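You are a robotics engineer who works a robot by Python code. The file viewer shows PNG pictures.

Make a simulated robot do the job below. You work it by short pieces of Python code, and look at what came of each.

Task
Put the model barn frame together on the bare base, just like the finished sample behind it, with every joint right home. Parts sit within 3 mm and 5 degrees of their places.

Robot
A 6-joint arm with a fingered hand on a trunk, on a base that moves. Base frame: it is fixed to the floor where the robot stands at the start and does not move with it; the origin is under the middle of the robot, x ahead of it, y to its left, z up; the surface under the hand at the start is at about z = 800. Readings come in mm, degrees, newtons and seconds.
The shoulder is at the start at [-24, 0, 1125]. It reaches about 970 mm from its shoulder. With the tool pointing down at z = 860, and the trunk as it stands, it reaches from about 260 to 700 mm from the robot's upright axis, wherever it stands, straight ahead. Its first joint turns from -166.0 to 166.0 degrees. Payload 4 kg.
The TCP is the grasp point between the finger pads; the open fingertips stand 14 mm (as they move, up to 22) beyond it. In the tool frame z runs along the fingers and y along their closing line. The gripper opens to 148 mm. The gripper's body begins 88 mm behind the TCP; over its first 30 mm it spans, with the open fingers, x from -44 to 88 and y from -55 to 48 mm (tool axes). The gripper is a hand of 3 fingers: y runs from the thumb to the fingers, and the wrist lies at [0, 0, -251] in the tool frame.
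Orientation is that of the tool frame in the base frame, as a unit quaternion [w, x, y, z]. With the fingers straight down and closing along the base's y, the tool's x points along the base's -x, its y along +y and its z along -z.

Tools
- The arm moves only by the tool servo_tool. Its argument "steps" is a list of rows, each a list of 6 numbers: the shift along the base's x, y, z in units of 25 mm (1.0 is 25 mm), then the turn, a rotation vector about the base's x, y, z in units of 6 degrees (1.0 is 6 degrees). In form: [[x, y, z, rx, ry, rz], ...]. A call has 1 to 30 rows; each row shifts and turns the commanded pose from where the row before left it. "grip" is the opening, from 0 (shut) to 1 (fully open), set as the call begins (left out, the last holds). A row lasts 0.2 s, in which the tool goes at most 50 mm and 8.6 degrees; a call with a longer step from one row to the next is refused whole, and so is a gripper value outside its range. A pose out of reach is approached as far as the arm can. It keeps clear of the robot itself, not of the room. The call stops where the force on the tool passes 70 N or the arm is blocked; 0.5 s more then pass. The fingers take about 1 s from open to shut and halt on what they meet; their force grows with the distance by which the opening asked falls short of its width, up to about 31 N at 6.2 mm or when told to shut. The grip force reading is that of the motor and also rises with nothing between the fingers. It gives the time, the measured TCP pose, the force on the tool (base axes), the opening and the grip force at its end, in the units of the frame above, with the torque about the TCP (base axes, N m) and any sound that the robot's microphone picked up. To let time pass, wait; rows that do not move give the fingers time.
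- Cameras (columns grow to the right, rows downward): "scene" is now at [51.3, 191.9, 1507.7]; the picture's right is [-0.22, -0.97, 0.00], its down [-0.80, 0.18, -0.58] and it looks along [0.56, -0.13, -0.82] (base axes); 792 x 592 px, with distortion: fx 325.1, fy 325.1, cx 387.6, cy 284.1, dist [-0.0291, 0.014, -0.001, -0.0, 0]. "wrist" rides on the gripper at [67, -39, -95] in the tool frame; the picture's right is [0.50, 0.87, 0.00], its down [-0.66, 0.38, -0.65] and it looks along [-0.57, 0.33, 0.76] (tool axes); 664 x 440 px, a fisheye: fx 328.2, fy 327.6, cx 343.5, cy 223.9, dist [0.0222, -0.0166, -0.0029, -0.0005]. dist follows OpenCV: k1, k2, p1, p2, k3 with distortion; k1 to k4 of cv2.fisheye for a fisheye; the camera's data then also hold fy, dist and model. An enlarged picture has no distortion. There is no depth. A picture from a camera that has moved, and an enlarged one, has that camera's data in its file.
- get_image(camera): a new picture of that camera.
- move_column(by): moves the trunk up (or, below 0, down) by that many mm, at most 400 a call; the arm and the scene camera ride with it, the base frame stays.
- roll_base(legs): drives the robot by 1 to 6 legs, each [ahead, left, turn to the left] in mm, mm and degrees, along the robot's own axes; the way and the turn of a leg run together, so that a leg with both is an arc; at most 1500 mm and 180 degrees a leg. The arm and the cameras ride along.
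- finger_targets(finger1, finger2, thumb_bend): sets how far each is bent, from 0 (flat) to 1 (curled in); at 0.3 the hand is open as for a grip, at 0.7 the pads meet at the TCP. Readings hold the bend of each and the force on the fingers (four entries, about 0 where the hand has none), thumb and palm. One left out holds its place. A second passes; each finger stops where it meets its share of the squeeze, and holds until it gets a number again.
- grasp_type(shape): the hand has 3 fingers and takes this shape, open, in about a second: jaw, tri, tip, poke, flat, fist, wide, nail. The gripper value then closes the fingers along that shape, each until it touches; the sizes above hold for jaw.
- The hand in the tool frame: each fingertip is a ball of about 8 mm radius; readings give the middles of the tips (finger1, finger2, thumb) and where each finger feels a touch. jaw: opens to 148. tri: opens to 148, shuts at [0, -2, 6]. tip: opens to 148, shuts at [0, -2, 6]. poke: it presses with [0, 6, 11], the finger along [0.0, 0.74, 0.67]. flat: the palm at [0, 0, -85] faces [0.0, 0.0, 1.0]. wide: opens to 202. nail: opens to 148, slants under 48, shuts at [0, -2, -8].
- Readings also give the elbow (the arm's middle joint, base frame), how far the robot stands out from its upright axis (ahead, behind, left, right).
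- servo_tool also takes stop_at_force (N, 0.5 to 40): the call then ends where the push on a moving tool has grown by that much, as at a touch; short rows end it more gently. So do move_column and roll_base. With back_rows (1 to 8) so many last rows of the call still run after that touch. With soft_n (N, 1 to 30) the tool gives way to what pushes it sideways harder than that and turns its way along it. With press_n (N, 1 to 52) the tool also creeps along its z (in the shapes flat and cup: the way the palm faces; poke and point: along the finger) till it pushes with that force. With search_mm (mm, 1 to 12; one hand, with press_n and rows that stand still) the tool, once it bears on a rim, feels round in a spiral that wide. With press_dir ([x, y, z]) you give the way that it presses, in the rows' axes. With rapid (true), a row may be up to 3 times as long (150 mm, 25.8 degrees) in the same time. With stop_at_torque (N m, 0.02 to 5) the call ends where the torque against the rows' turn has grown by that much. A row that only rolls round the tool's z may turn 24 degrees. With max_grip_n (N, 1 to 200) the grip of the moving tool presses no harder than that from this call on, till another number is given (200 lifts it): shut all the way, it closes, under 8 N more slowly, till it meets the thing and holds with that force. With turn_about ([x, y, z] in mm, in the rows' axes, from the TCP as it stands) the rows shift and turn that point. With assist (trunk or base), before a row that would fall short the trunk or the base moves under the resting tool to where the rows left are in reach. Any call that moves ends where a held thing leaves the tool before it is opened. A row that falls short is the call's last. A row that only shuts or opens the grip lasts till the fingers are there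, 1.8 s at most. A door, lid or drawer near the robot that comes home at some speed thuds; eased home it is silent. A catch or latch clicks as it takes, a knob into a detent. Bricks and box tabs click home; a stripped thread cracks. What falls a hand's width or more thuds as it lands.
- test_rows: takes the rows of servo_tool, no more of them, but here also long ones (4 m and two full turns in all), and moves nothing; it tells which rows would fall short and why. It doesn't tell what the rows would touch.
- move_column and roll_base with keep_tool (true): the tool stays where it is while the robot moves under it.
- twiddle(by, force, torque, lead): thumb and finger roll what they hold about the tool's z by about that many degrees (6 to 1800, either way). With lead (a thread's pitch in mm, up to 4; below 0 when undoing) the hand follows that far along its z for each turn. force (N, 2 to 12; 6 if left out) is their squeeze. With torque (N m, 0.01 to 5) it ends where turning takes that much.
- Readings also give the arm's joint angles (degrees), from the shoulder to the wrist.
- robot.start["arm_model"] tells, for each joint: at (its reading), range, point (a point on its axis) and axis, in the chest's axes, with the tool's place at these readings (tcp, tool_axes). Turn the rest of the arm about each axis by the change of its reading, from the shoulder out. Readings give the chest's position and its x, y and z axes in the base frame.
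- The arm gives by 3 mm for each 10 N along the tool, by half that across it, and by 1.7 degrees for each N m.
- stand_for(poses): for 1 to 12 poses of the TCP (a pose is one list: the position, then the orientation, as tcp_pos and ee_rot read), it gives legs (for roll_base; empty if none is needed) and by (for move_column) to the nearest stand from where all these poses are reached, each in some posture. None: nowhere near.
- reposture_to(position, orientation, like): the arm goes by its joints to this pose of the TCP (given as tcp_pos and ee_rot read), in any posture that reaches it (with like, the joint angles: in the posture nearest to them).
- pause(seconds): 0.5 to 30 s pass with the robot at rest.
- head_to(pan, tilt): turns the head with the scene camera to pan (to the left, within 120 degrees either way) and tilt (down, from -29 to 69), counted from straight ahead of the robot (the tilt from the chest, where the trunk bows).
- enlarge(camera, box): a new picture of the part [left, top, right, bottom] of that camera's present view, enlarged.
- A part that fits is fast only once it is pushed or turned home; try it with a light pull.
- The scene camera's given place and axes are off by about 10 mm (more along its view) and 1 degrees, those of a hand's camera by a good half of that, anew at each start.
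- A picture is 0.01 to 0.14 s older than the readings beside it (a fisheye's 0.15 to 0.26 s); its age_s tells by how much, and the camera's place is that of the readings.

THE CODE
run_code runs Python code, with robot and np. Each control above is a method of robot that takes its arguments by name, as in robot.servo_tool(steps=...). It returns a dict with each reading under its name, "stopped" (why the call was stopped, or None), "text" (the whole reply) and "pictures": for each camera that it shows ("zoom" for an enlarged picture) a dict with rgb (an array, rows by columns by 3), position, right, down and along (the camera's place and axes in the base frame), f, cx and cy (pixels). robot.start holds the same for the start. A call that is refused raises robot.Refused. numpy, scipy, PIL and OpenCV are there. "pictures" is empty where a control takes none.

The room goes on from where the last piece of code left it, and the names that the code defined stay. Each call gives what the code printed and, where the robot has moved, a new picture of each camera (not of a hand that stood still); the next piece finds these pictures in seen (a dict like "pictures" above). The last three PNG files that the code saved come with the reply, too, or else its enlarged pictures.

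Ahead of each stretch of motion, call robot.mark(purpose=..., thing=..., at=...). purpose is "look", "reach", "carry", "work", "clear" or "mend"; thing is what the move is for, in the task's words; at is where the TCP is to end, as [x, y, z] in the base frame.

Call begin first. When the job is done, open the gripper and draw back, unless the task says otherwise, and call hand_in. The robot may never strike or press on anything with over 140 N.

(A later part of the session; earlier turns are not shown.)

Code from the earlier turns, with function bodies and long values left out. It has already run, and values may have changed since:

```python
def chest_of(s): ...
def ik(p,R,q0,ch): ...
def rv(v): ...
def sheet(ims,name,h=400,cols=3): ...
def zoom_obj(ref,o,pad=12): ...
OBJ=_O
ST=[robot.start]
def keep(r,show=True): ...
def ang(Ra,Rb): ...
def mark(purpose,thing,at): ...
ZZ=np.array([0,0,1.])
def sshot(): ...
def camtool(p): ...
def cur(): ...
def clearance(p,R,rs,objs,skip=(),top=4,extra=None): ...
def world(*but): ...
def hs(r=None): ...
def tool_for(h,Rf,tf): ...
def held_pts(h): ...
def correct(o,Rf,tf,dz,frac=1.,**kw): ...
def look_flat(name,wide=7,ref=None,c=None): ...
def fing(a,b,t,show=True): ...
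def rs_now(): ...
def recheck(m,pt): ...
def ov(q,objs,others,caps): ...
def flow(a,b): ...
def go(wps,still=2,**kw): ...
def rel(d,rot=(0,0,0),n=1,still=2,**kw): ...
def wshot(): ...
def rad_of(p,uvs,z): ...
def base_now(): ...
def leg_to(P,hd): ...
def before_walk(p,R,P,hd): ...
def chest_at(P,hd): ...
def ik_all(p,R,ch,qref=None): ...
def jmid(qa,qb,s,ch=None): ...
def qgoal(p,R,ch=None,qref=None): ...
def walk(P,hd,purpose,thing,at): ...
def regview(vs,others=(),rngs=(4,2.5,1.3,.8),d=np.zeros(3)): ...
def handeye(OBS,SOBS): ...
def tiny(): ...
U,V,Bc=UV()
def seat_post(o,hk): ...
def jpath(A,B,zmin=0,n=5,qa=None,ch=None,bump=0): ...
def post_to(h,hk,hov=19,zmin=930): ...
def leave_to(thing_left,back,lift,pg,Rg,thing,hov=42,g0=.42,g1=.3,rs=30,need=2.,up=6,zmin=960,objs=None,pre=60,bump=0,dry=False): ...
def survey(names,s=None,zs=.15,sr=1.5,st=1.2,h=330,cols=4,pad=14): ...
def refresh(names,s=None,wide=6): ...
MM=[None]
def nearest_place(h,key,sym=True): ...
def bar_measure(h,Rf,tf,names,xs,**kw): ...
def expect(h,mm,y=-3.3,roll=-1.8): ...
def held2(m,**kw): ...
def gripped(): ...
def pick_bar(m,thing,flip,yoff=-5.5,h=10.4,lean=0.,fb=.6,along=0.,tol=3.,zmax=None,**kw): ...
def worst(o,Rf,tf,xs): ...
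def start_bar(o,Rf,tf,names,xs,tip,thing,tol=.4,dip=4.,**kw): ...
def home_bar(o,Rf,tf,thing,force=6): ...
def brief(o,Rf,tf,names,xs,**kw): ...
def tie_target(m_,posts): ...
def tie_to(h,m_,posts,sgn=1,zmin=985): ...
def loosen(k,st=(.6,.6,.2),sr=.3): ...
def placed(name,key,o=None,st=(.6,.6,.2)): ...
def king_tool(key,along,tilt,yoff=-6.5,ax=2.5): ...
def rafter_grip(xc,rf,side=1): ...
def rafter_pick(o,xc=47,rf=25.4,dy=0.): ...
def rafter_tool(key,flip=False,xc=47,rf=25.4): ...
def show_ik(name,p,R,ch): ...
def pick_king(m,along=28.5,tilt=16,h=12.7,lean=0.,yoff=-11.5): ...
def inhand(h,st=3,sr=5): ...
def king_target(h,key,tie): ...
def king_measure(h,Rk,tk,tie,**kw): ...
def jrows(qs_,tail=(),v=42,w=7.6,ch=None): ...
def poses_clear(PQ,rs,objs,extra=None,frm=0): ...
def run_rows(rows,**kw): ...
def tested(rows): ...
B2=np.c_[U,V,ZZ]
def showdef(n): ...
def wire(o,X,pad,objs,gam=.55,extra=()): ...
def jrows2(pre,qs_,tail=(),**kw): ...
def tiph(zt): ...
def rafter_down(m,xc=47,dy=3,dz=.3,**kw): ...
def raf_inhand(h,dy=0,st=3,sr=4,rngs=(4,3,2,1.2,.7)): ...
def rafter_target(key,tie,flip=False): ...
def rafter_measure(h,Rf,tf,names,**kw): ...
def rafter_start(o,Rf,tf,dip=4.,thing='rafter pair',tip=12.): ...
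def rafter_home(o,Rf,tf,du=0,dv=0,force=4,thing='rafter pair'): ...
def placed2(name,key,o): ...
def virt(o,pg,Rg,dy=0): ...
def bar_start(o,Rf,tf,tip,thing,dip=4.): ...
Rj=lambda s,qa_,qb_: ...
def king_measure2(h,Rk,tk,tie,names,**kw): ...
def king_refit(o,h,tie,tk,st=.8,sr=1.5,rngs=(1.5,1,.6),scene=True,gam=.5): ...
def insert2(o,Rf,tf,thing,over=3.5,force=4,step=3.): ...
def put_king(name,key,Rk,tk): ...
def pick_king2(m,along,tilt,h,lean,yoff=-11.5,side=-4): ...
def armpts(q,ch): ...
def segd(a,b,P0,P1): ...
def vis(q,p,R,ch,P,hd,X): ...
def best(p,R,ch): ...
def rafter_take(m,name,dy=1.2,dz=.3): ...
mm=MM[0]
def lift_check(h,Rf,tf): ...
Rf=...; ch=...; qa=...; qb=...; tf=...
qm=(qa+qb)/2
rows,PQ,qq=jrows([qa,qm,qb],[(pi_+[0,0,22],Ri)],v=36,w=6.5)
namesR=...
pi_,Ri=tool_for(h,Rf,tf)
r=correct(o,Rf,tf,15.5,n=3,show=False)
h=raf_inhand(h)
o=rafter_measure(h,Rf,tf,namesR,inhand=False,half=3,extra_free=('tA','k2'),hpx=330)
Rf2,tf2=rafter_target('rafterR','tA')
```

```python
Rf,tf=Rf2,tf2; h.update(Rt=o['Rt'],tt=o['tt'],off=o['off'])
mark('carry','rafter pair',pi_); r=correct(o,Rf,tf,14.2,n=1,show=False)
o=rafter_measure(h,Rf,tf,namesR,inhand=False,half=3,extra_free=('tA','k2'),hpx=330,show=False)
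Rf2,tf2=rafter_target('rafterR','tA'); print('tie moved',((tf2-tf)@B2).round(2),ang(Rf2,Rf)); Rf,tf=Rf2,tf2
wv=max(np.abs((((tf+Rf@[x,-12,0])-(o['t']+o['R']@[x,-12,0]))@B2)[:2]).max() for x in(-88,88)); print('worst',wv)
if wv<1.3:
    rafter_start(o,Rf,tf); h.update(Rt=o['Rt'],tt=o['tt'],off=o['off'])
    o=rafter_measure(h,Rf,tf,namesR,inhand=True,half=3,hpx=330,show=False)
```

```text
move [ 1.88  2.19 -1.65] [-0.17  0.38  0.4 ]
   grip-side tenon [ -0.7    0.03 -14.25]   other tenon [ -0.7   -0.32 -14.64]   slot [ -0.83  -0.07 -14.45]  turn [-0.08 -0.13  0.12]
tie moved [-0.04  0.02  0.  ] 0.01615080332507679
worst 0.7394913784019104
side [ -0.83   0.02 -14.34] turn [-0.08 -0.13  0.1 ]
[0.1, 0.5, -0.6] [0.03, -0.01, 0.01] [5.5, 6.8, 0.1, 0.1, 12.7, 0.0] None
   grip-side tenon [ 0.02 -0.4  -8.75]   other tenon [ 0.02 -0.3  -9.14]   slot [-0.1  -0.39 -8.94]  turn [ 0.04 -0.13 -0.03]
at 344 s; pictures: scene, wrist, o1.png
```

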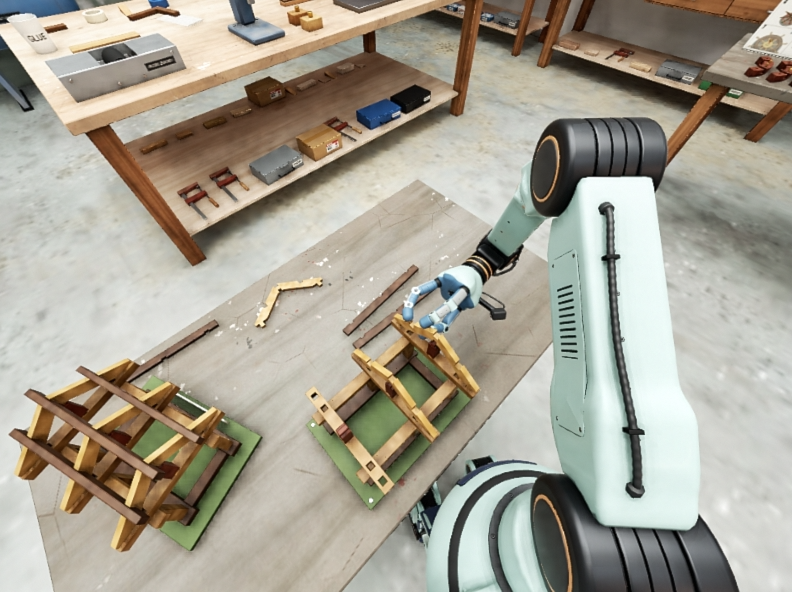

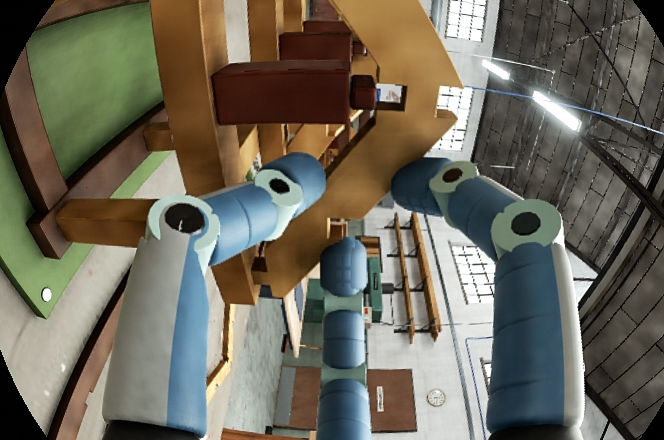

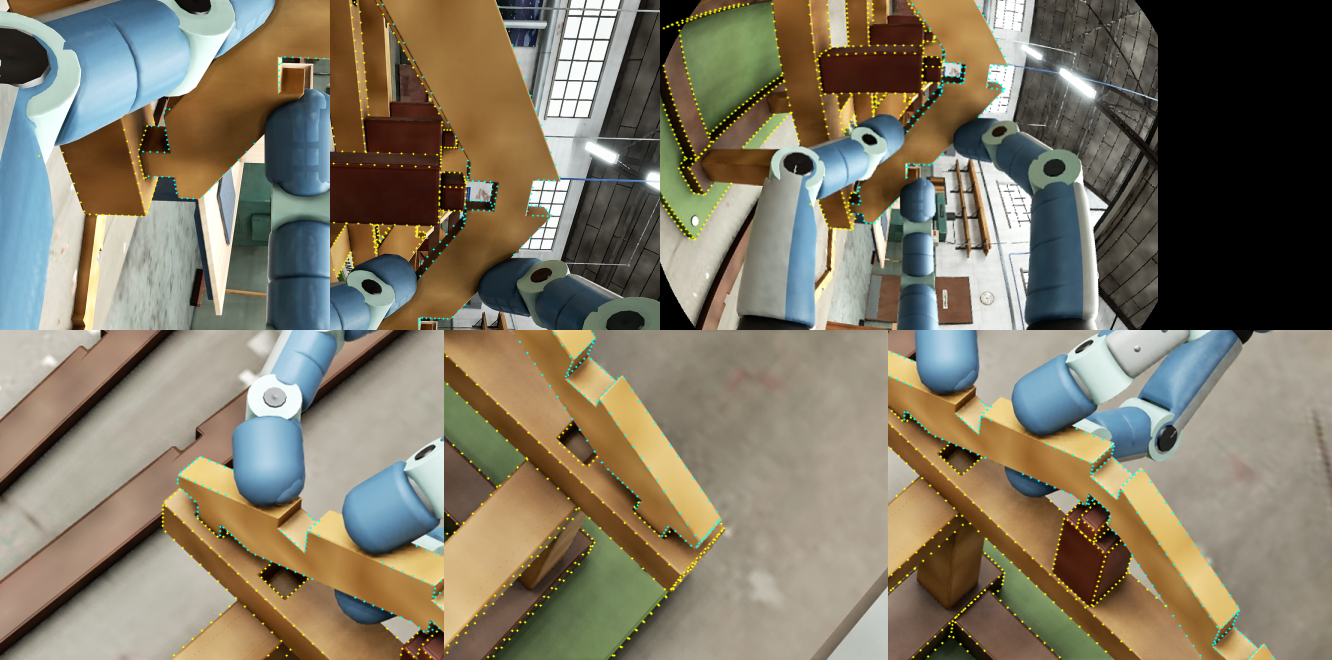

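```python
rafter_home(o,Rf,tf,du=0,dv=-.25)
h.update(Rt=o['Rt'],tt=o['tt'],off=o['off'])
o=rafter_measure(h,Rf,tf,namesR,inhand=True,half=3,hpx=300,show=False); hs()
for th_ in (20,22,24): print(th_,clearance(*o['tool'],[44,42,th_],world('r2'),top=2), clearance(*o['tool'],[44,42,th_],[dict(o,name='r2')],top=1))
```

```text
down 8.3 of 8.9 [-0.3, 0.4, 0.0] [5.9, 3.8, 0.0, 0.0, 9.7, 0.0] stopped in row 6: th
   grip-side tenon [-0.26  0.21 -2.04]   other tenon [-0.27  0.76 -0.25]   slot [ 0.31 -0.55 -1.13]  turn [ 1.06  0.58 -0.17]
{'bend': [0.61, 0.59, 0.67], 'finger forces': [5.9, 3.8, 0.0, 0.0, 9.7, 0.0], 'fingertips': [[18.6, 19.1, 6.6], [-24.0, 15.8, 7.0], [0.0, -16.2, 6.6]], 'touch': [[17.5, 13.3, 6.6], [-23.0, 9.5, 7.3], [-1.4, -11.4, 6.5]]}
20 [('tA', (4.4, 'thd')), ('k2', (12.9, 'thd'))] [('r2', (-0.6, 'f1tip'))]
22 [('tA', (3.3, 'thd')), ('k2', (12.3, 'thd'))] [('r2', (-0.6, 'f1tip'))]
24 [('tA', (1.7, 'thd')), ('k2', (11.4, 'thd'))] [('r2', (-0.6, 'f1tip'))]
at 345 s; pictures: scene, wrist, o1.png
```

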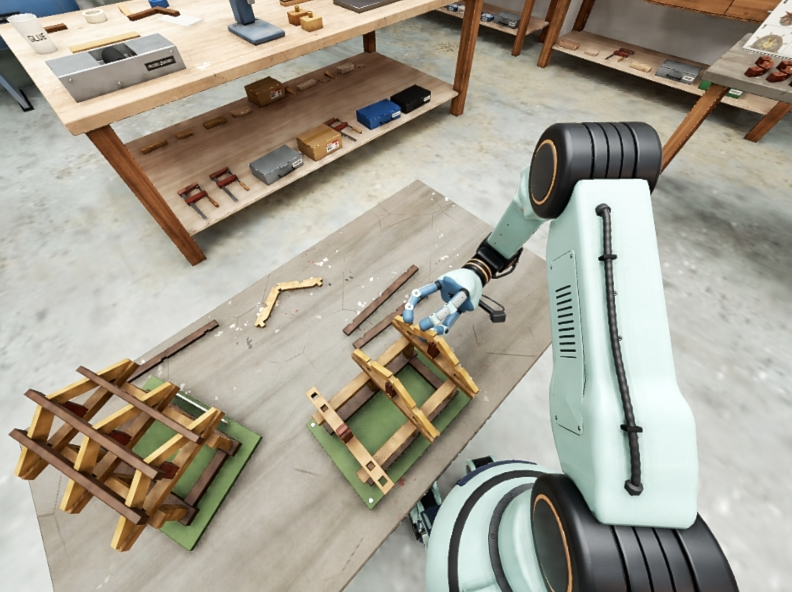

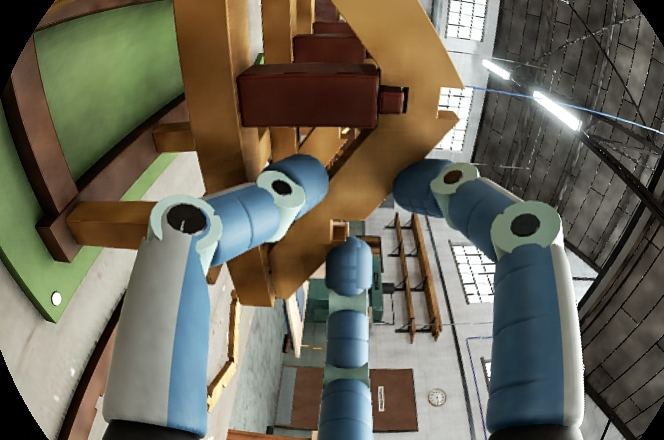

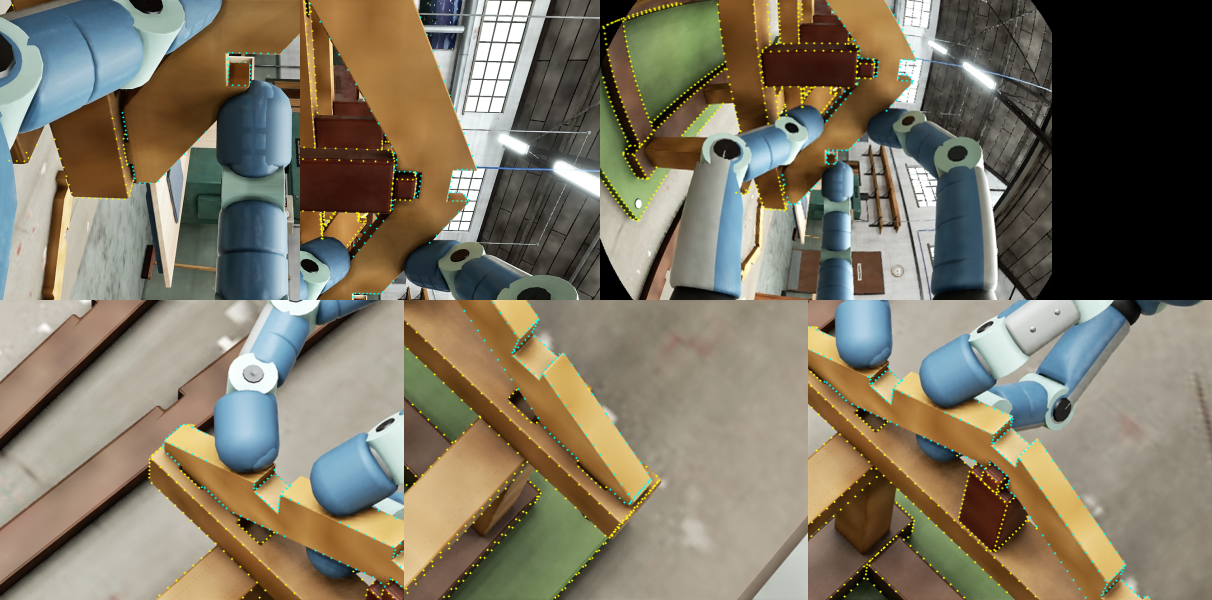

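```python
placed2('r2','rafterR',o); OBJ['r2']['t'][:2]=OBJ['tA']['t'][:2]; loosen('r2',(.6,.6,.2))
p0,R0=cur(); pg,Rg=rafter_pick(OBJ['r1'],dy=1.2); hov=(pg+[0,0,42],Rg)
b1=p0+R0@[0,0,-24]; b2=p0+R0@[0,0,-50]+U*45+ZZ*12; q2=ik(b2,R0,ST[0]['joint angles'],ch)[0]; qh=ik(pg+[0,0,85],Rg,[-27,60,0,41,-4,72,32],ch)[0]; print(q2.round(),qh.round())
L=[]
for f,dq1,dq0 in ((.5,0,0),(.4,-4,0),(.4,0,5),(.4,-4,5)):
    qm=q2+(qh-q2)*f; qm[1]+=dq1; qm[0]+=dq0
    rows,PQ,qq=jrows2([(b1,R0),(b2,R0)],[qm,qh],[hov]); c=poses_clear(PQ,[48,48,33],world(),frm=8); print(f,dq1,dq0,len(rows),PQ[0][:,2].max().round(),c); L.append((c[0][1][0],qm))
tiny()
```

```text
[  16.   55.    0.   86.   46.  113. -131.] [-28.  62.   0.  40.  -4.  71.  33.]
0.5 0 0 25 985.0 [('l1', (22.2, 'thtip', '38/181')), ('u2', (24.0, 'f2tip', '100/181')), ('tA', (24.6, 'thtip', '8/181')), ('r2', (28.0, 'thtip', '8/181'))]
0.4 -4 0 25 986.0 [('tA', (24.6, 'thtip', '8/181')), ('l1', (25.6, 'thtip', '8/181')), ('r2', (28.0, 'thtip', '8/181')), ('pC', (34.1, 'thtip', '8/181'))]
0.4 0 5 25 985.0 [('u2', (20.3, 'f2tip', '105/181')), ('tA', (24.6, 'thtip', '8/181')), ('l1', (25.6, 'thtip', '8/181')), ('r2', (28.0, 'thtip', '8/181'))]
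0.4 -4 5 24 986.0 [('tA', (24.6, 'thtip', '8/181')), ('l1', (25.6, 'thtip', '8/181')), ('r2', (28.0, 'thtip', '8/181')), ('pC', (34.1, 'thtip', '8/181'))]
at 345 s; pictures: o1.png
```

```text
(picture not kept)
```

```python
mark('clear','rafter pair',b1); fing(.47,.48,.622)
r=go([(b1,R0),(p0+R0@[0,0,-34]+U*6+ZZ*3,R0)],v=14,still=0,show=False,blend=6,ease=False); print(r['force'],r['finger forces'],r['stopped'])
q2b=q2.copy(); q2b[5]-=9; q2b[1]-=3; qm=q2+(qh-q2)*.4; qm[1]+=-5
rows,PQ,qq=jrows([q2b,qm,qh],[hov]); c=poses_clear(PQ,[45,45,33],world(),frm=1); print(c)
if c[0][1][0]>8 and not r['stopped'] and tested(rows):
    mark('reach','rafter pair',pg); r=run_rows(rows,grip=.338); print((hov[0]-cur()[0]).round(1))
    m=look_flat('r1'); s=sshot(); z=zoom_obj(s,OBJ['r2'],10); sheet([m['im'],z['rgb']],'o1.png',h=440)
```

```text
F [-0.1, -0.7, 0.6] {'bend': [0.47, 0.48, 0.62], 'finger forces': [0.0, 0.1, 0.0, 0.0, 0.0, 0.1], 'fingertips': [[43.0, 25.0, 6.4], [-41.4, 24.6, 6.6], [-0.2, -22.4, 5.7]], 'touch': None}
[0.8, 0.2, 0.4] [0.0, 0.0, 0.0, 0.0, 0.0, 0.0] None
[('l1', (26.4, 'thtip', '2/174')), ('tA', (28.0, 'thtip', '1/174')), ('r2', (33.2, 'thtip', '1/174')), ('pC', (38.0, 'thtip', '1/174'))]
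24 rows: every row is in reach
F [0.4, -0.4, 0.4] ff [0.0, 0.1, 0.0, 0.1, 0.1, 0.0] None q [-28.1, 65.2, 0.0, 40.5, -3.7, 67.5, 32.3] t 353.0
[ 0.2 -2.1 -2.2]
fit: [('w264', 'r1', 158, 0.07), ('w264', 'r1', 111, 0.22)]
r1 shift [-0.5  1.7 -0. ] table 801.1
at 353 s; pictures: scene, wrist, o1.png
```

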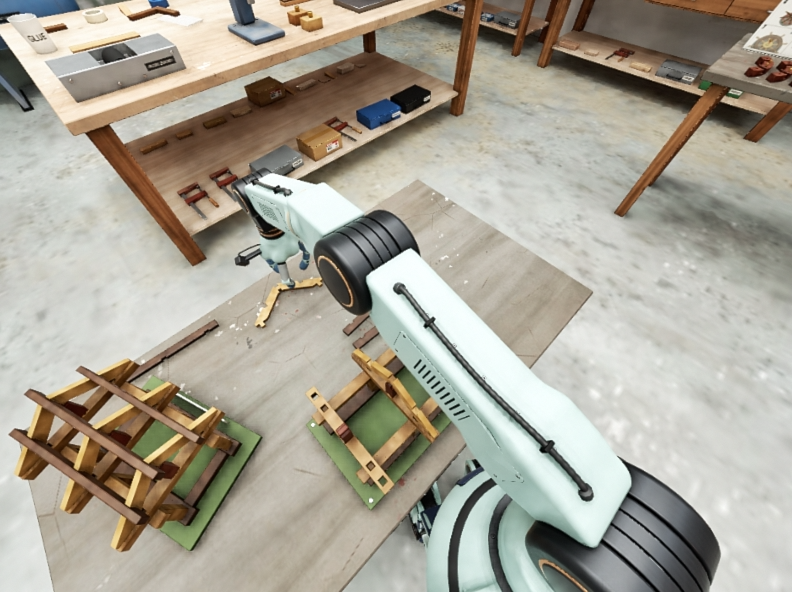

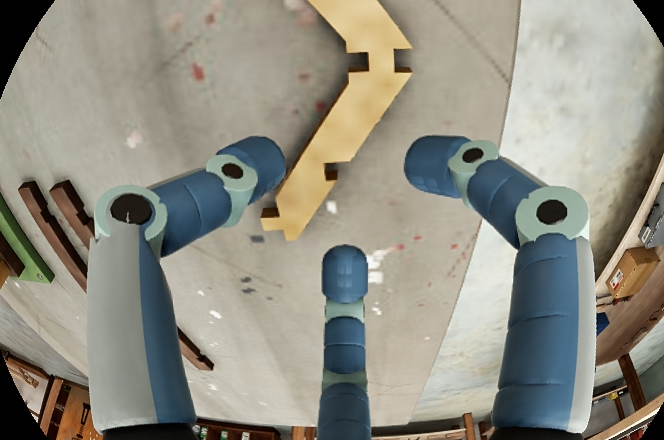

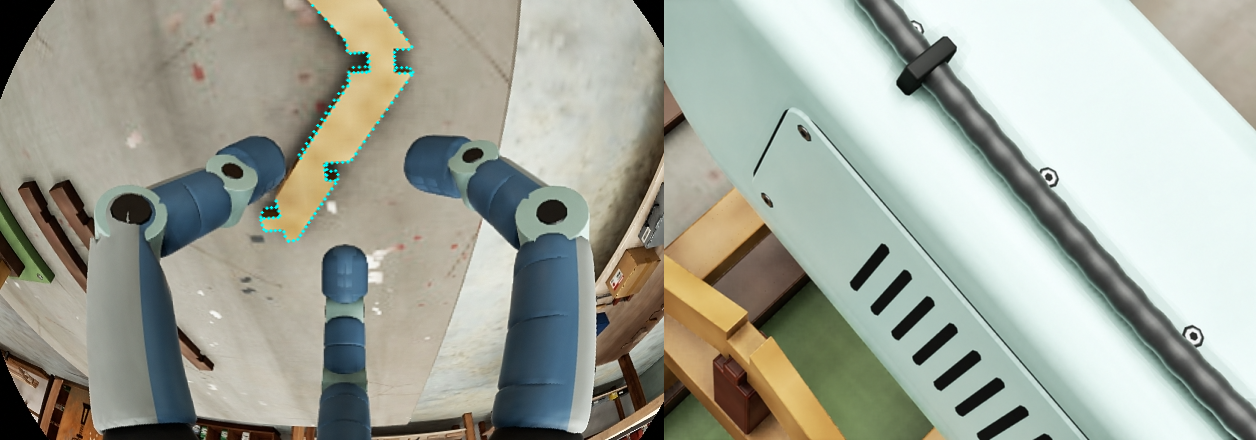

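```python
def rafter_take(m,name,dy=1.2,dz=.3):
    mm=rafter_down(m,dy=dy,dz=dz,max_grip_n=18); MM[0]=mm; p,R=camtool(wshot()); th=(p+R@[0,0,6])[2]-mm['zt']
    if th>8.95 or abs(mm['g'][0])>2.2 or max(ST[0]['finger forces'])>.45:
        dzz=8.55-th if max(ST[0]['finger forces'])<.45 else max(.8,8.55-th)
        rel(R@[mm['g'][0],0,0]*(abs(mm['g'][0])>1.2)+[0,0,dzz],show=False); mm['t']=mm['t'].copy(); mm=recheck(mm,rafter_grip(47,25.4)[0]); MM[0]=mm; th=(camtool(wshot())[0]+R@[0,0,6])[2]-mm['zt']
    if max(ST[0]['finger forces'])>.45 or th>9.1 or abs(mm['g'][0])>3: print('NOT GRIPPED',th); sheet([mm['im']],'o1.png',h=440); return
    fing(.605,.605,.8)
    if not gripped(): print('NOT GRIPPED'); return
    h=dict(mm); h['name']=name; h=raf_inhand(h,dy=3.5-mm['g'][1]); sheet(h['ims'],'o1.png',h=330); return h
h=rafter_take(m,'r1')
if h:
    Rf,tf=rafter_target('rafterL','tC',True); h=lift_check(h,Rf,tf)
    pi_,Ri=tool_for(h,Rf,tf); ch=chest_of(ST[0]); show_ik('goal',pi_,Ri,ch); print(clearance(pi_,Ri,[45,45,23],world('r1'),top=5)); print(ST[0]['joint angles'])
```

```text
F [0.4, -0.3, 2.8] ff [0.1, 2.4, 0.0, 0.1, 0.0, 0.1] None
fit: [('w266', 'r1', 167, 0.07), ('w266', 'r1', 144, 0.1)]
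grasp point in tool [ 0.5 -1.7 -0.2] tip height 8.4 axis [-0.83  0.56 -0.  ]
tips (model) [8.5, 8.3, 8.3] read [8.4 9.1 7.9] turn [ 0.  -0.1 -0.1]
fit: [('w269', 'r1', 165, 0.07), ('w269', 'r1', 143, 0.11)]
grasp point in tool [ 0.6 -1.5 -0.3] tip height 8.3 axis [-0.83  0.56 -0.  ]
NOT GRIPPED 8.271900972081767
at 355 s; pictures: scene, wrist, o1.png
```

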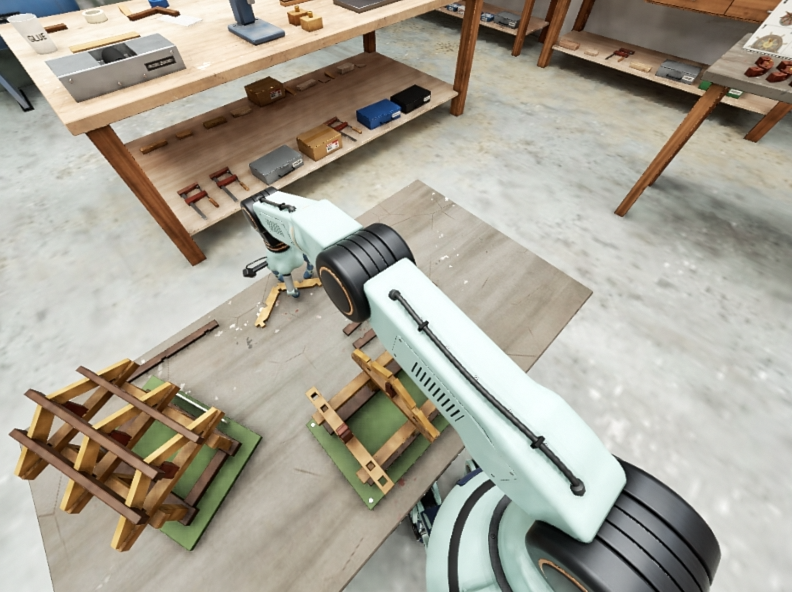

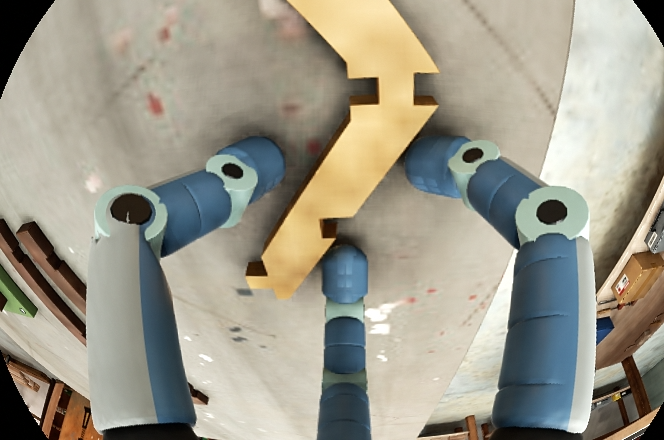

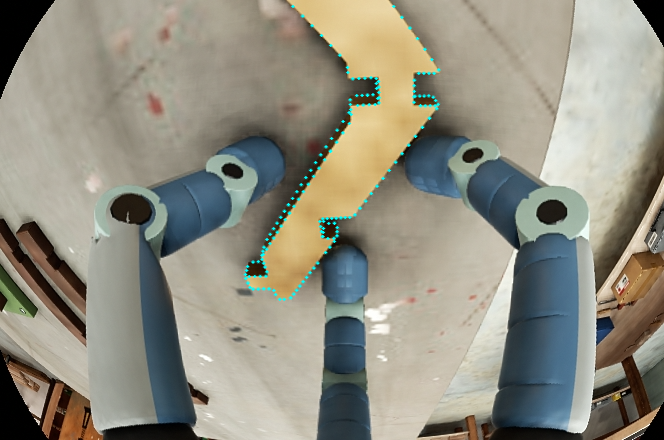

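```python
print(ST[0]['force'],ST[0]['finger forces']); f=max(ST[0]['finger forces'])
r=rel([0,0,.3*f+.3],show=False); print(r['force'],r['finger forces']); mm=recheck(MM[0],rafter_grip(47,25.4)[0]); MM[0]=mm
p,R=camtool(wshot()); th=(p+R@[0,0,6])[2]-mm['zt']; h=None
if th<9.1 and max(r['finger forces'])<.8:
    fing(.605,.605,.8)
    if gripped():
        h=dict(mm); h['name']='r1'; h=raf_inhand(h,dy=3.5-mm['g'][1])
        Rf,tf=rafter_target('rafterL','tC',True); h=lift_check(h,Rf,tf)
        pi_,Ri=tool_for(h,Rf,tf); ch=chest_of(ST[0]); show_ik('goal',pi_,Ri,ch); print(clearance(pi_,Ri,[45,45,23],world('r1'),top=5)); print(ST[0]['joint angles'])
if h is None: tiny()
```

```text
[0.4, -0.3, 0.4] [0.0, 0.6, 0.1, 0.0, 0.0, 0.1]
[-0.5, 0.7, 1.5] [0.1, 1.4, 0.0, 0.0, 0.0, 0.1]
fit: [('w271', 'r1', 165, 0.07), ('w271', 'r1', 144, 0.09)]
grasp point in tool [ 0.6 -1.6 -0.4] tip height 8.2 axis [-0.83  0.56 -0.  ]
at 356 s; pictures: scene, wrist, o1.png
```

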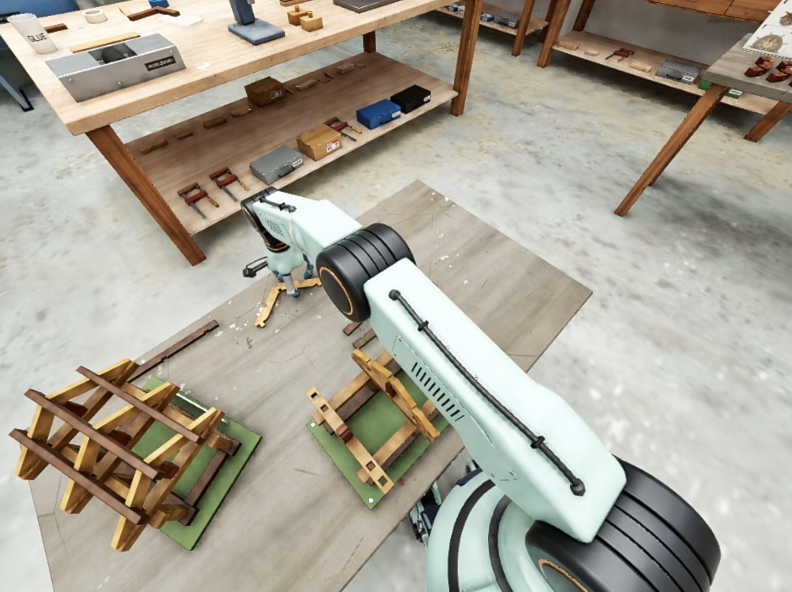

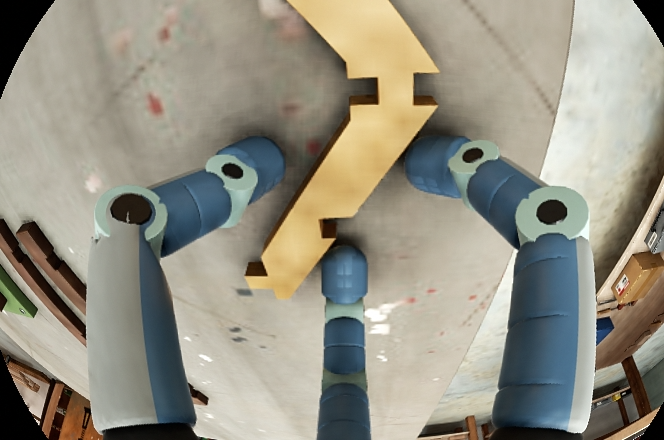

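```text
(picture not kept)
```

```python
r=rel([0,0,.8],show=False); print(r['force'],r['finger forces']); mm=recheck(MM[0],rafter_grip(47,25.4)[0]); MM[0]=mm
p,R=camtool(wshot()); th=(p+R@[0,0,6])[2]-mm['zt']; h=None
if th<9.15 and max(r['finger forces'])<1.0:
    fing(.605,.605,.8)
    if gripped():
        h=dict(mm); h['name']='r1'; h=raf_inhand(h,dy=3.5-mm['g'][1])
        Rf,tf=rafter_target('rafterL','tC',True); h=lift_check(h,Rf,tf)
        pi_,Ri=tool_for(h,Rf,tf); ch=chest_of(ST[0]); show_ik('goal',pi_,Ri,ch); print(clearance(pi_,Ri,[45,45,23],world('r1'),top=5)); print(ST[0]['joint angles'])
if h is None: tiny()
```

```text
[-0.3, -0.2, -0.8] [0.1, 0.1, 0.0, 0.1, 0.0, 0.0]
fit: [('w273', 'r1', 166, 0.07), ('w273', 'r1', 142, 0.12)]
grasp point in tool [ 0.6 -1.6  0.4] tip height 9.0 axis [-0.83  0.56 -0.  ]
F [0.4, 0.1, 3.9] {'bend': [0.59, 0.59, 0.67], 'finger forces': [6.7, 7.2, 0.0, 0.0, 13.3, 0.1], 'fingertips': [[23.1, 14.7, 7.8], [-22.8, 15.7, 7.1], [0.0, -16.1, 8.6]], 'touch': [[23.0, 10.1, 8.2], [-22.7, 9.9, 8.2], [-0.2, -11.5, 8.3]]}
fit: [('w275', 'r1', 108, 0.14), ('w275', 'r1', 144, 0.06)]
grip point in tool [0.9 2.9 1.4] turn [-0.  -0.1 -0.7]
[-0.4, -0.5, -0.6] True
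{'bend': [0.6, 0.6, 0.67], 'finger forces': [6.4, 6.7, 0.0, 0.1, 12.9, 0.0], 'fingertips': [[23.2, 12.9, 6.7], [-22.2, 14.3, 6.5], [0.1, -18.6, 8.6]], 'touch': [[24.2, 7.4, 7.8], [-22.6, 9.2, 8.7], [0.9, -13.2, 10.2]]}
fit: [('w276', 'r1', 102, 0.14), ('w276', 'r1', 131, 0.05)]
grip point in tool [ 1.1 -0.1  2.1] turn [-7.3  0.9 -1.6]
goal [359. -20.] [([-87, 51, 114, -38, 100, -147], 15), ([-87, 51, 114, 142, -100, 33], 15)]
[('tC', (8.4, 'thd')), ('k1', (12.4, 'thd')), ('pB', (27.5, 'thtip')), ('l2', (29.3, 'thd')), ('l1', (65.8, 'thm'))]
[-27.9, 66.5, 0.0, 40.7, -3.7, 66.0, 32.7]
at 359 s; pictures: scene, wrist, o1.png
```

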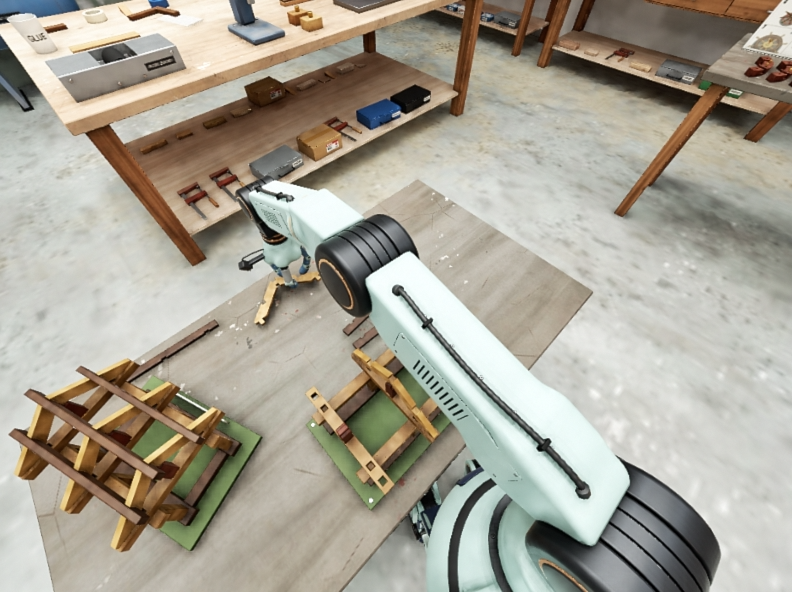

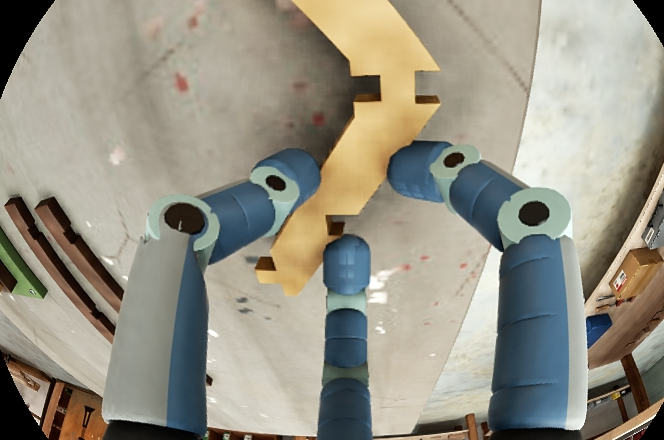

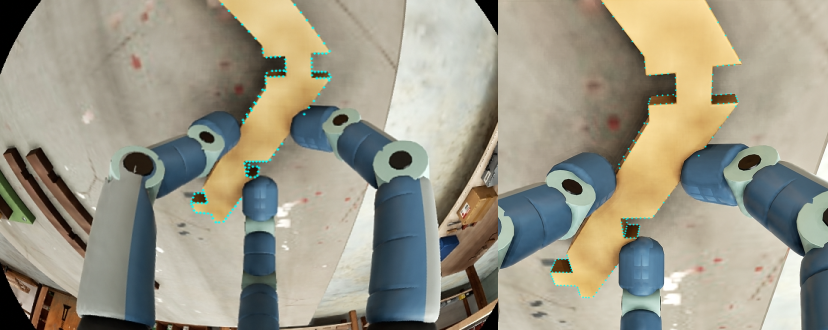

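```python
r=keep(robot.pause(seconds=2),False); hs(); h=raf_inhand(h); tiny()
p0,R0=cur(); pi_,Ri=tool_for(h,Rf,tf)
qa=ik(p0+[0,0,50],R0,ST[0]['joint angles'],ch)[0]; qb=ik(pi_+[0,0,55]+V*15,Ri,[-87,51,0,114,-38,100,-147],ch)[0]; print(qa.round(),qb.round())
for f,dq1,dq0 in ((.35,-14,6),(.35,-18,8),(.5,-18,8),(.5,-14,12),(.3,-18,4),(.4,-22,4)):
    qm=qa+(qb-qa)*f; qm[1]+=dq1; qm[0]+=dq0
    rows,PQ,qq=jrows([qa,qm,qb],[(pi_+[0,0,24],Ri)],v=38,w=7); print(f,dq1,dq0,len(rows),PQ[0][:,2].max().round(),poses_clear(PQ,rs_now(),world('r1'),held_pts(h),frm=3))
```

```text
{'bend': [0.6, 0.6, 0.67], 'finger forces': [6.5, 6.7, 0.0, 0.1, 13.0, 0.0], 'fingertips': [[23.2, 12.9, 6.7], [-22.2, 14.3, 6.5], [0.1, -18.6, 8.6]], 'touch': [[23.8, 6.4, 8.0], [-22.3, 8.8, 8.9], [0.4, -14.0, 9.7]]}
fit: [('w277', 'r1', 103, 0.15), ('w277', 'r1', 131, 0.05)]
grip point in tool [ 1.1 -0.1  2.1] turn [-7.5  0.9 -1.6]
[-28.  62.   0.  41.  -3.  70.  33.] [ -89.   44.    0.  114.  -37.  106. -151.]
0.35 -14 6 42 1026.0 [('k1', (8.6, 'held', '164/191')), ('tC', (11.6, 'held', '191/191')), ('l1', (21.2, 'held', '137/191')), ('l2', (25.2, 'held', '168/191'))]
0.35 -18 8 42 1040.0 [('k1', (10.2, 'held', '164/191')), ('tC', (11.6, 'held', '191/191')), ('l1', (22.4, 'held', '140/191')), ('pB', (25.3, 'held', '191/191'))]
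0.5 -18 8 42 1037.0 [('k1', (9.8, 'held', '167/191')), ('tC', (14.2, 'held', '191/191')), ('pB', (27.1, 'held', '191/191')), ('pA', (27.7, 'held', '191/191'))]
0.5 -14 12 42 1027.0 [('k1', (3.6, 'held', '162/191')), ('tC', (4.1, 'held', '132/191')), ('l1', (7.3, 'held', '142/191')), ('pA', (19.0, 'held', '142/191'))]
0.3 -18 4 42 1048.0 [('k1', (12.6, 'held', '164/191')), ('tC', (14.2, 'held', '191/191')), ('pB', (27.1, 'held', '191/191')), ('pA', (27.7, 'held', '191/191'))]
0.4 -22 4 43 1078.0 [('tC', (14.2, 'held', '191/191')), ('k1', (14.8, 'thd', '191/191')), ('pB', (27.1, 'held', '191/191')), ('pA', (27.7, 'held', '191/191'))]
at 361 s; pictures: scene, wrist, o1.png
```

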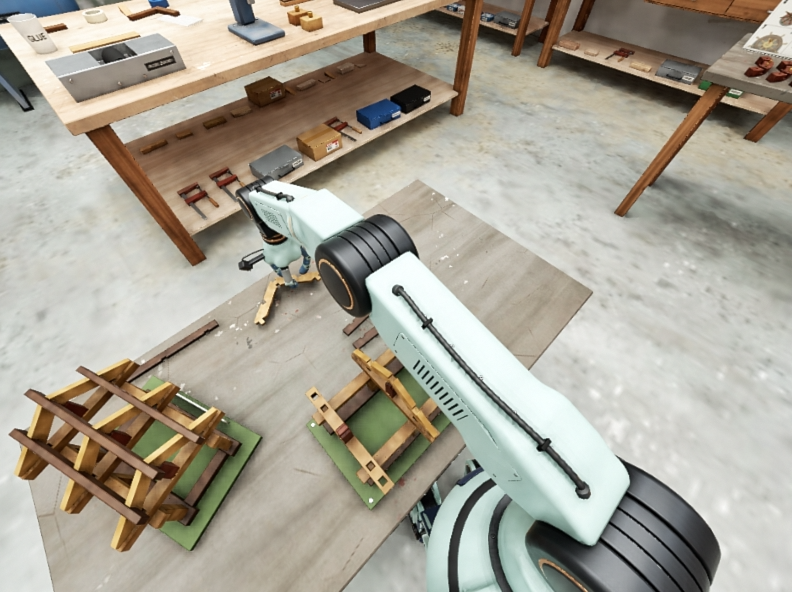

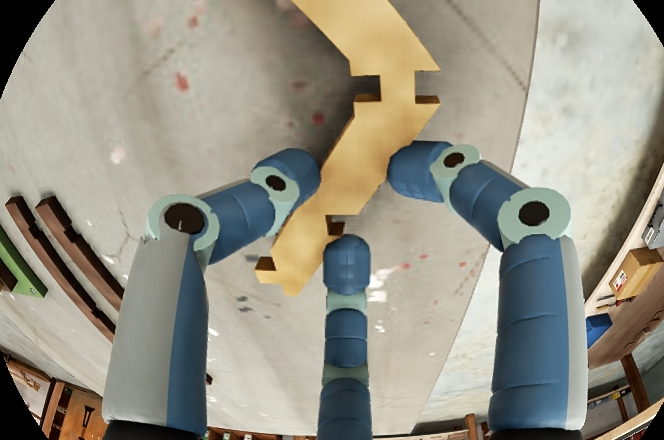

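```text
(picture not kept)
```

```python
qb=ik(pi_+[0,0,58]+V*18,Ri,[-87,51,0,114,-38,100,-147],ch)[0]; qm=qa+(qb-qa)*.38; qm[1]+=-21; qm[0]+=3
rows,PQ,qq=jrows([qa,qm,qb],[(pi_+[0,0,25],Ri)],v=38,w=7.6); c=poses_clear(PQ,rs_now(),world('r1'),held_pts(h),frm=3); print(len(rows),c)
Js=[armpts(q,ch) for q in qq]; print('lowest arm points',[round(min(J[i][2] for J in Js)) for i in(3,4,5)])
rows2,_,_=jrows([qa,qm,qb],[(pi_+[0,0,25],Ri)],v=80,w=16)
if c[0][1][0]>12 and tested(rows2):
    mark('carry','rafter pair',pi_); r=run_rows(rows); print(gripped()); hs()
    h=raf_inhand(h); namesL=['tC','k1','l1','l2','tB','r3']
    o=rafter_measure(h,Rf,tf,namesL,inhand=False,half=5,hpx=330)
```

```text
40 [('k1', (16.0, 'thd', '191/191')), ('tC', (17.6, 'held', '191/191')), ('pB', (29.7, 'held', '191/191')), ('pA', (30.4, 'held', '191/191'))]
lowest arm points [1196, 1186, 1031]
20 rows: every row is in reach
F [0.7, 0.3, 0.4] ff [5.9, 6.4, 0.1, 0.0, 11.9, 0.1] None q [-87.0, 47.2, 0.0, 115.1, -37.5, 101.5, -148.3] t 370.2
True
{'bend': [0.6, 0.6, 0.67], 'finger forces': [5.9, 6.4, 0.1, 0.0, 11.9, 0.1], 'fingertips': [[23.2, 12.9, 6.7], [-22.2, 14.3, 6.5], [0.1, -18.6, 8.6]], 'touch': [[23.9, 7.0, 9.8], [-22.8, 9.3, 10.0], [-0.1, -13.4, 11.5]]}
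fit: [('w278', 'r1', 106, 0.26), ('w278', 'r1', 133, 0.09)]
grip point in tool [ 0.8 -0.4  3.1] turn [-9.5  0.7 -1.7]
res [(41, 0.06), (28, 0.15), (94, 0.13), (81, 0.18), (89, 0.19), (31, 0.09), (42, 0.46), (81, 0.18), (55, 0.35), (99, 0.28), (64, 0.14), (89, 0.18), (59, 0.12), (29, 0.15), (139, 0.14), (68, 0.15), (36, 0.16), (141, 0.16), (87, 0.37), (68, 0.15), (52, 0.3), (41, 0.09), (350, 0.37), (109, 0.21), (28, 0.21), (114, 0.29), (115, 0.25), (134, 0.37), (173, 0.49), (219, 0.59), (69, 0.31), (68, 0.12), (44, 0.27), (36, 0.23)] off [-3.3 -0.9 -1.4] in hand [ 13.6 -54.6  21.7] moved [-0.   0.1 -0.3] 1.1
   grip-side tenon [  1.37   2.15 -24.41]   other tenon [  1.45   6.82 -23.84]   slot [  1.22   3.95 -24.12]  turn [ 0.55 -0.19  1.52]
at 370 s; pictures: scene, wrist, o1.png
```

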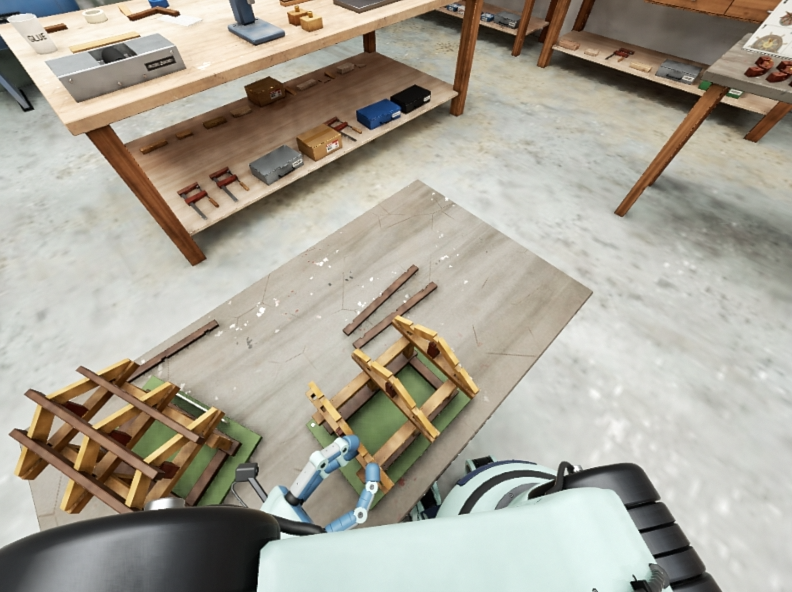

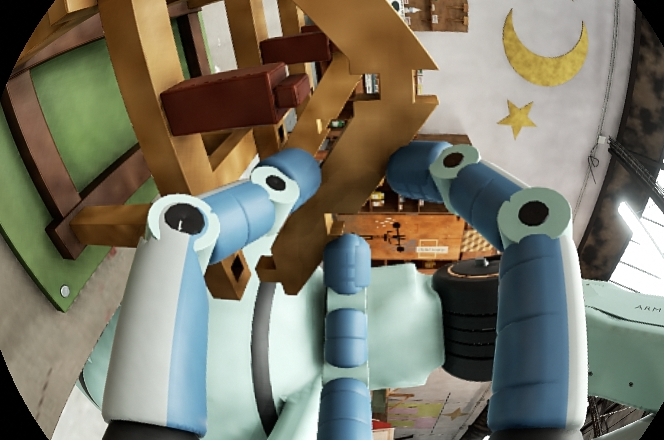

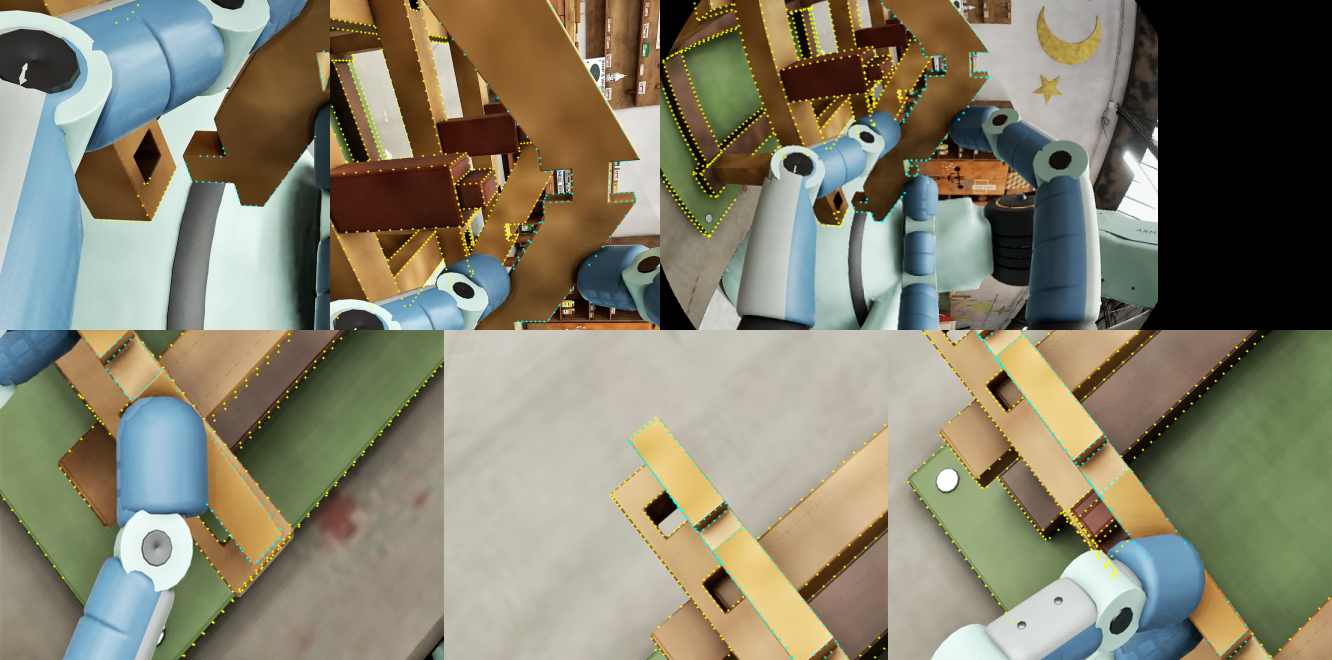

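```python
h.update(Rt=o['Rt'],tt=o['tt'],off=o['off'])
o=rafter_measure(h,Rf,tf,namesL,inhand=False,half=2,hpx=330,extra_free=('tC','k1'),show=False); Rf,tf=rafter_target('rafterL','tC',True)
h.update(Rt=o['Rt'],tt=o['tt'],off=o['off'])
mark('carry','rafter pair',tool_for(h,Rf,tf)[0]); r=correct(o,Rf,tf,14.6,n=2,show=False); print(r['force'],r['finger forces'])
h=raf_inhand(h)
o=rafter_measure(h,Rf,tf,namesL,inhand=False,half=3,extra_free=('tC','k1'),hpx=330)
Rf2,tf2=rafter_target('rafterL','tC',True); print('tie moved',((tf2-tf)@B2).round(2),ang(Rf2,Rf),'king',((OBJ['k1']['t']+OBJ['k1']['R']@[48,0,0]-tf2)@B2).round(2))
```

```text
grip-side tenon [  1.71   1.95 -24.46]   other tenon [  1.78   6.33 -24.28]   slot [  1.67   3.44 -24.37]  turn [ 0.72 -0.07  1.43]
move [ 0.17  2.61 -9.64] [0.71 0.14 1.6 ]
[-0.8, 0.0, 0.1] [5.9, 6.5, 0.1, 0.0, 12.0, 0.0]
fit: [('w283', 'r1', 105, 0.21), ('w283', 'r1', 134, 0.09)]
grip point in tool [ 0.8 -0.6  3.1] turn [-9.8  0.7 -1.7]
res [(67, 0.06), (34, 0.08), (104, 0.11), (86, 0.12), (26, 0.28), (66, 0.2), (105, 0.26), (62, 0.16), (84, 0.18), (67, 0.13), (26, 0.03), (124, 0.15), (76, 0.17), (40, 0.17), (162, 0.15), (107, 0.36), (89, 0.13), (70, 0.15), (44, 0.19), (381, 0.35), (139, 0.24), (37, 0.19), (115, 0.17), (109, 0.24), (133, 0.3), (173, 0.38), (224, 0.29), (70, 0.23), (74, 0.2), (41, 0.25)] off [-3.6 -2.  -0.9] in hand [ 13.8 -54.8  21.4] moved [ 0.2 -0.  -0.9] 0.9
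   grip-side tenon [  0.26  -0.42 -13.53]   other tenon [  0.26  -0.93 -13.67]   slot [  0.31  -1.18 -13.6 ]  turn [ 0.51  0.05 -0.16]
tie moved [-0.57  0.02  0.  ] 0.03862237554900857 king [ 0.4   0.46 48.39]
at 371 s; pictures: scene, wrist, o1.png
```

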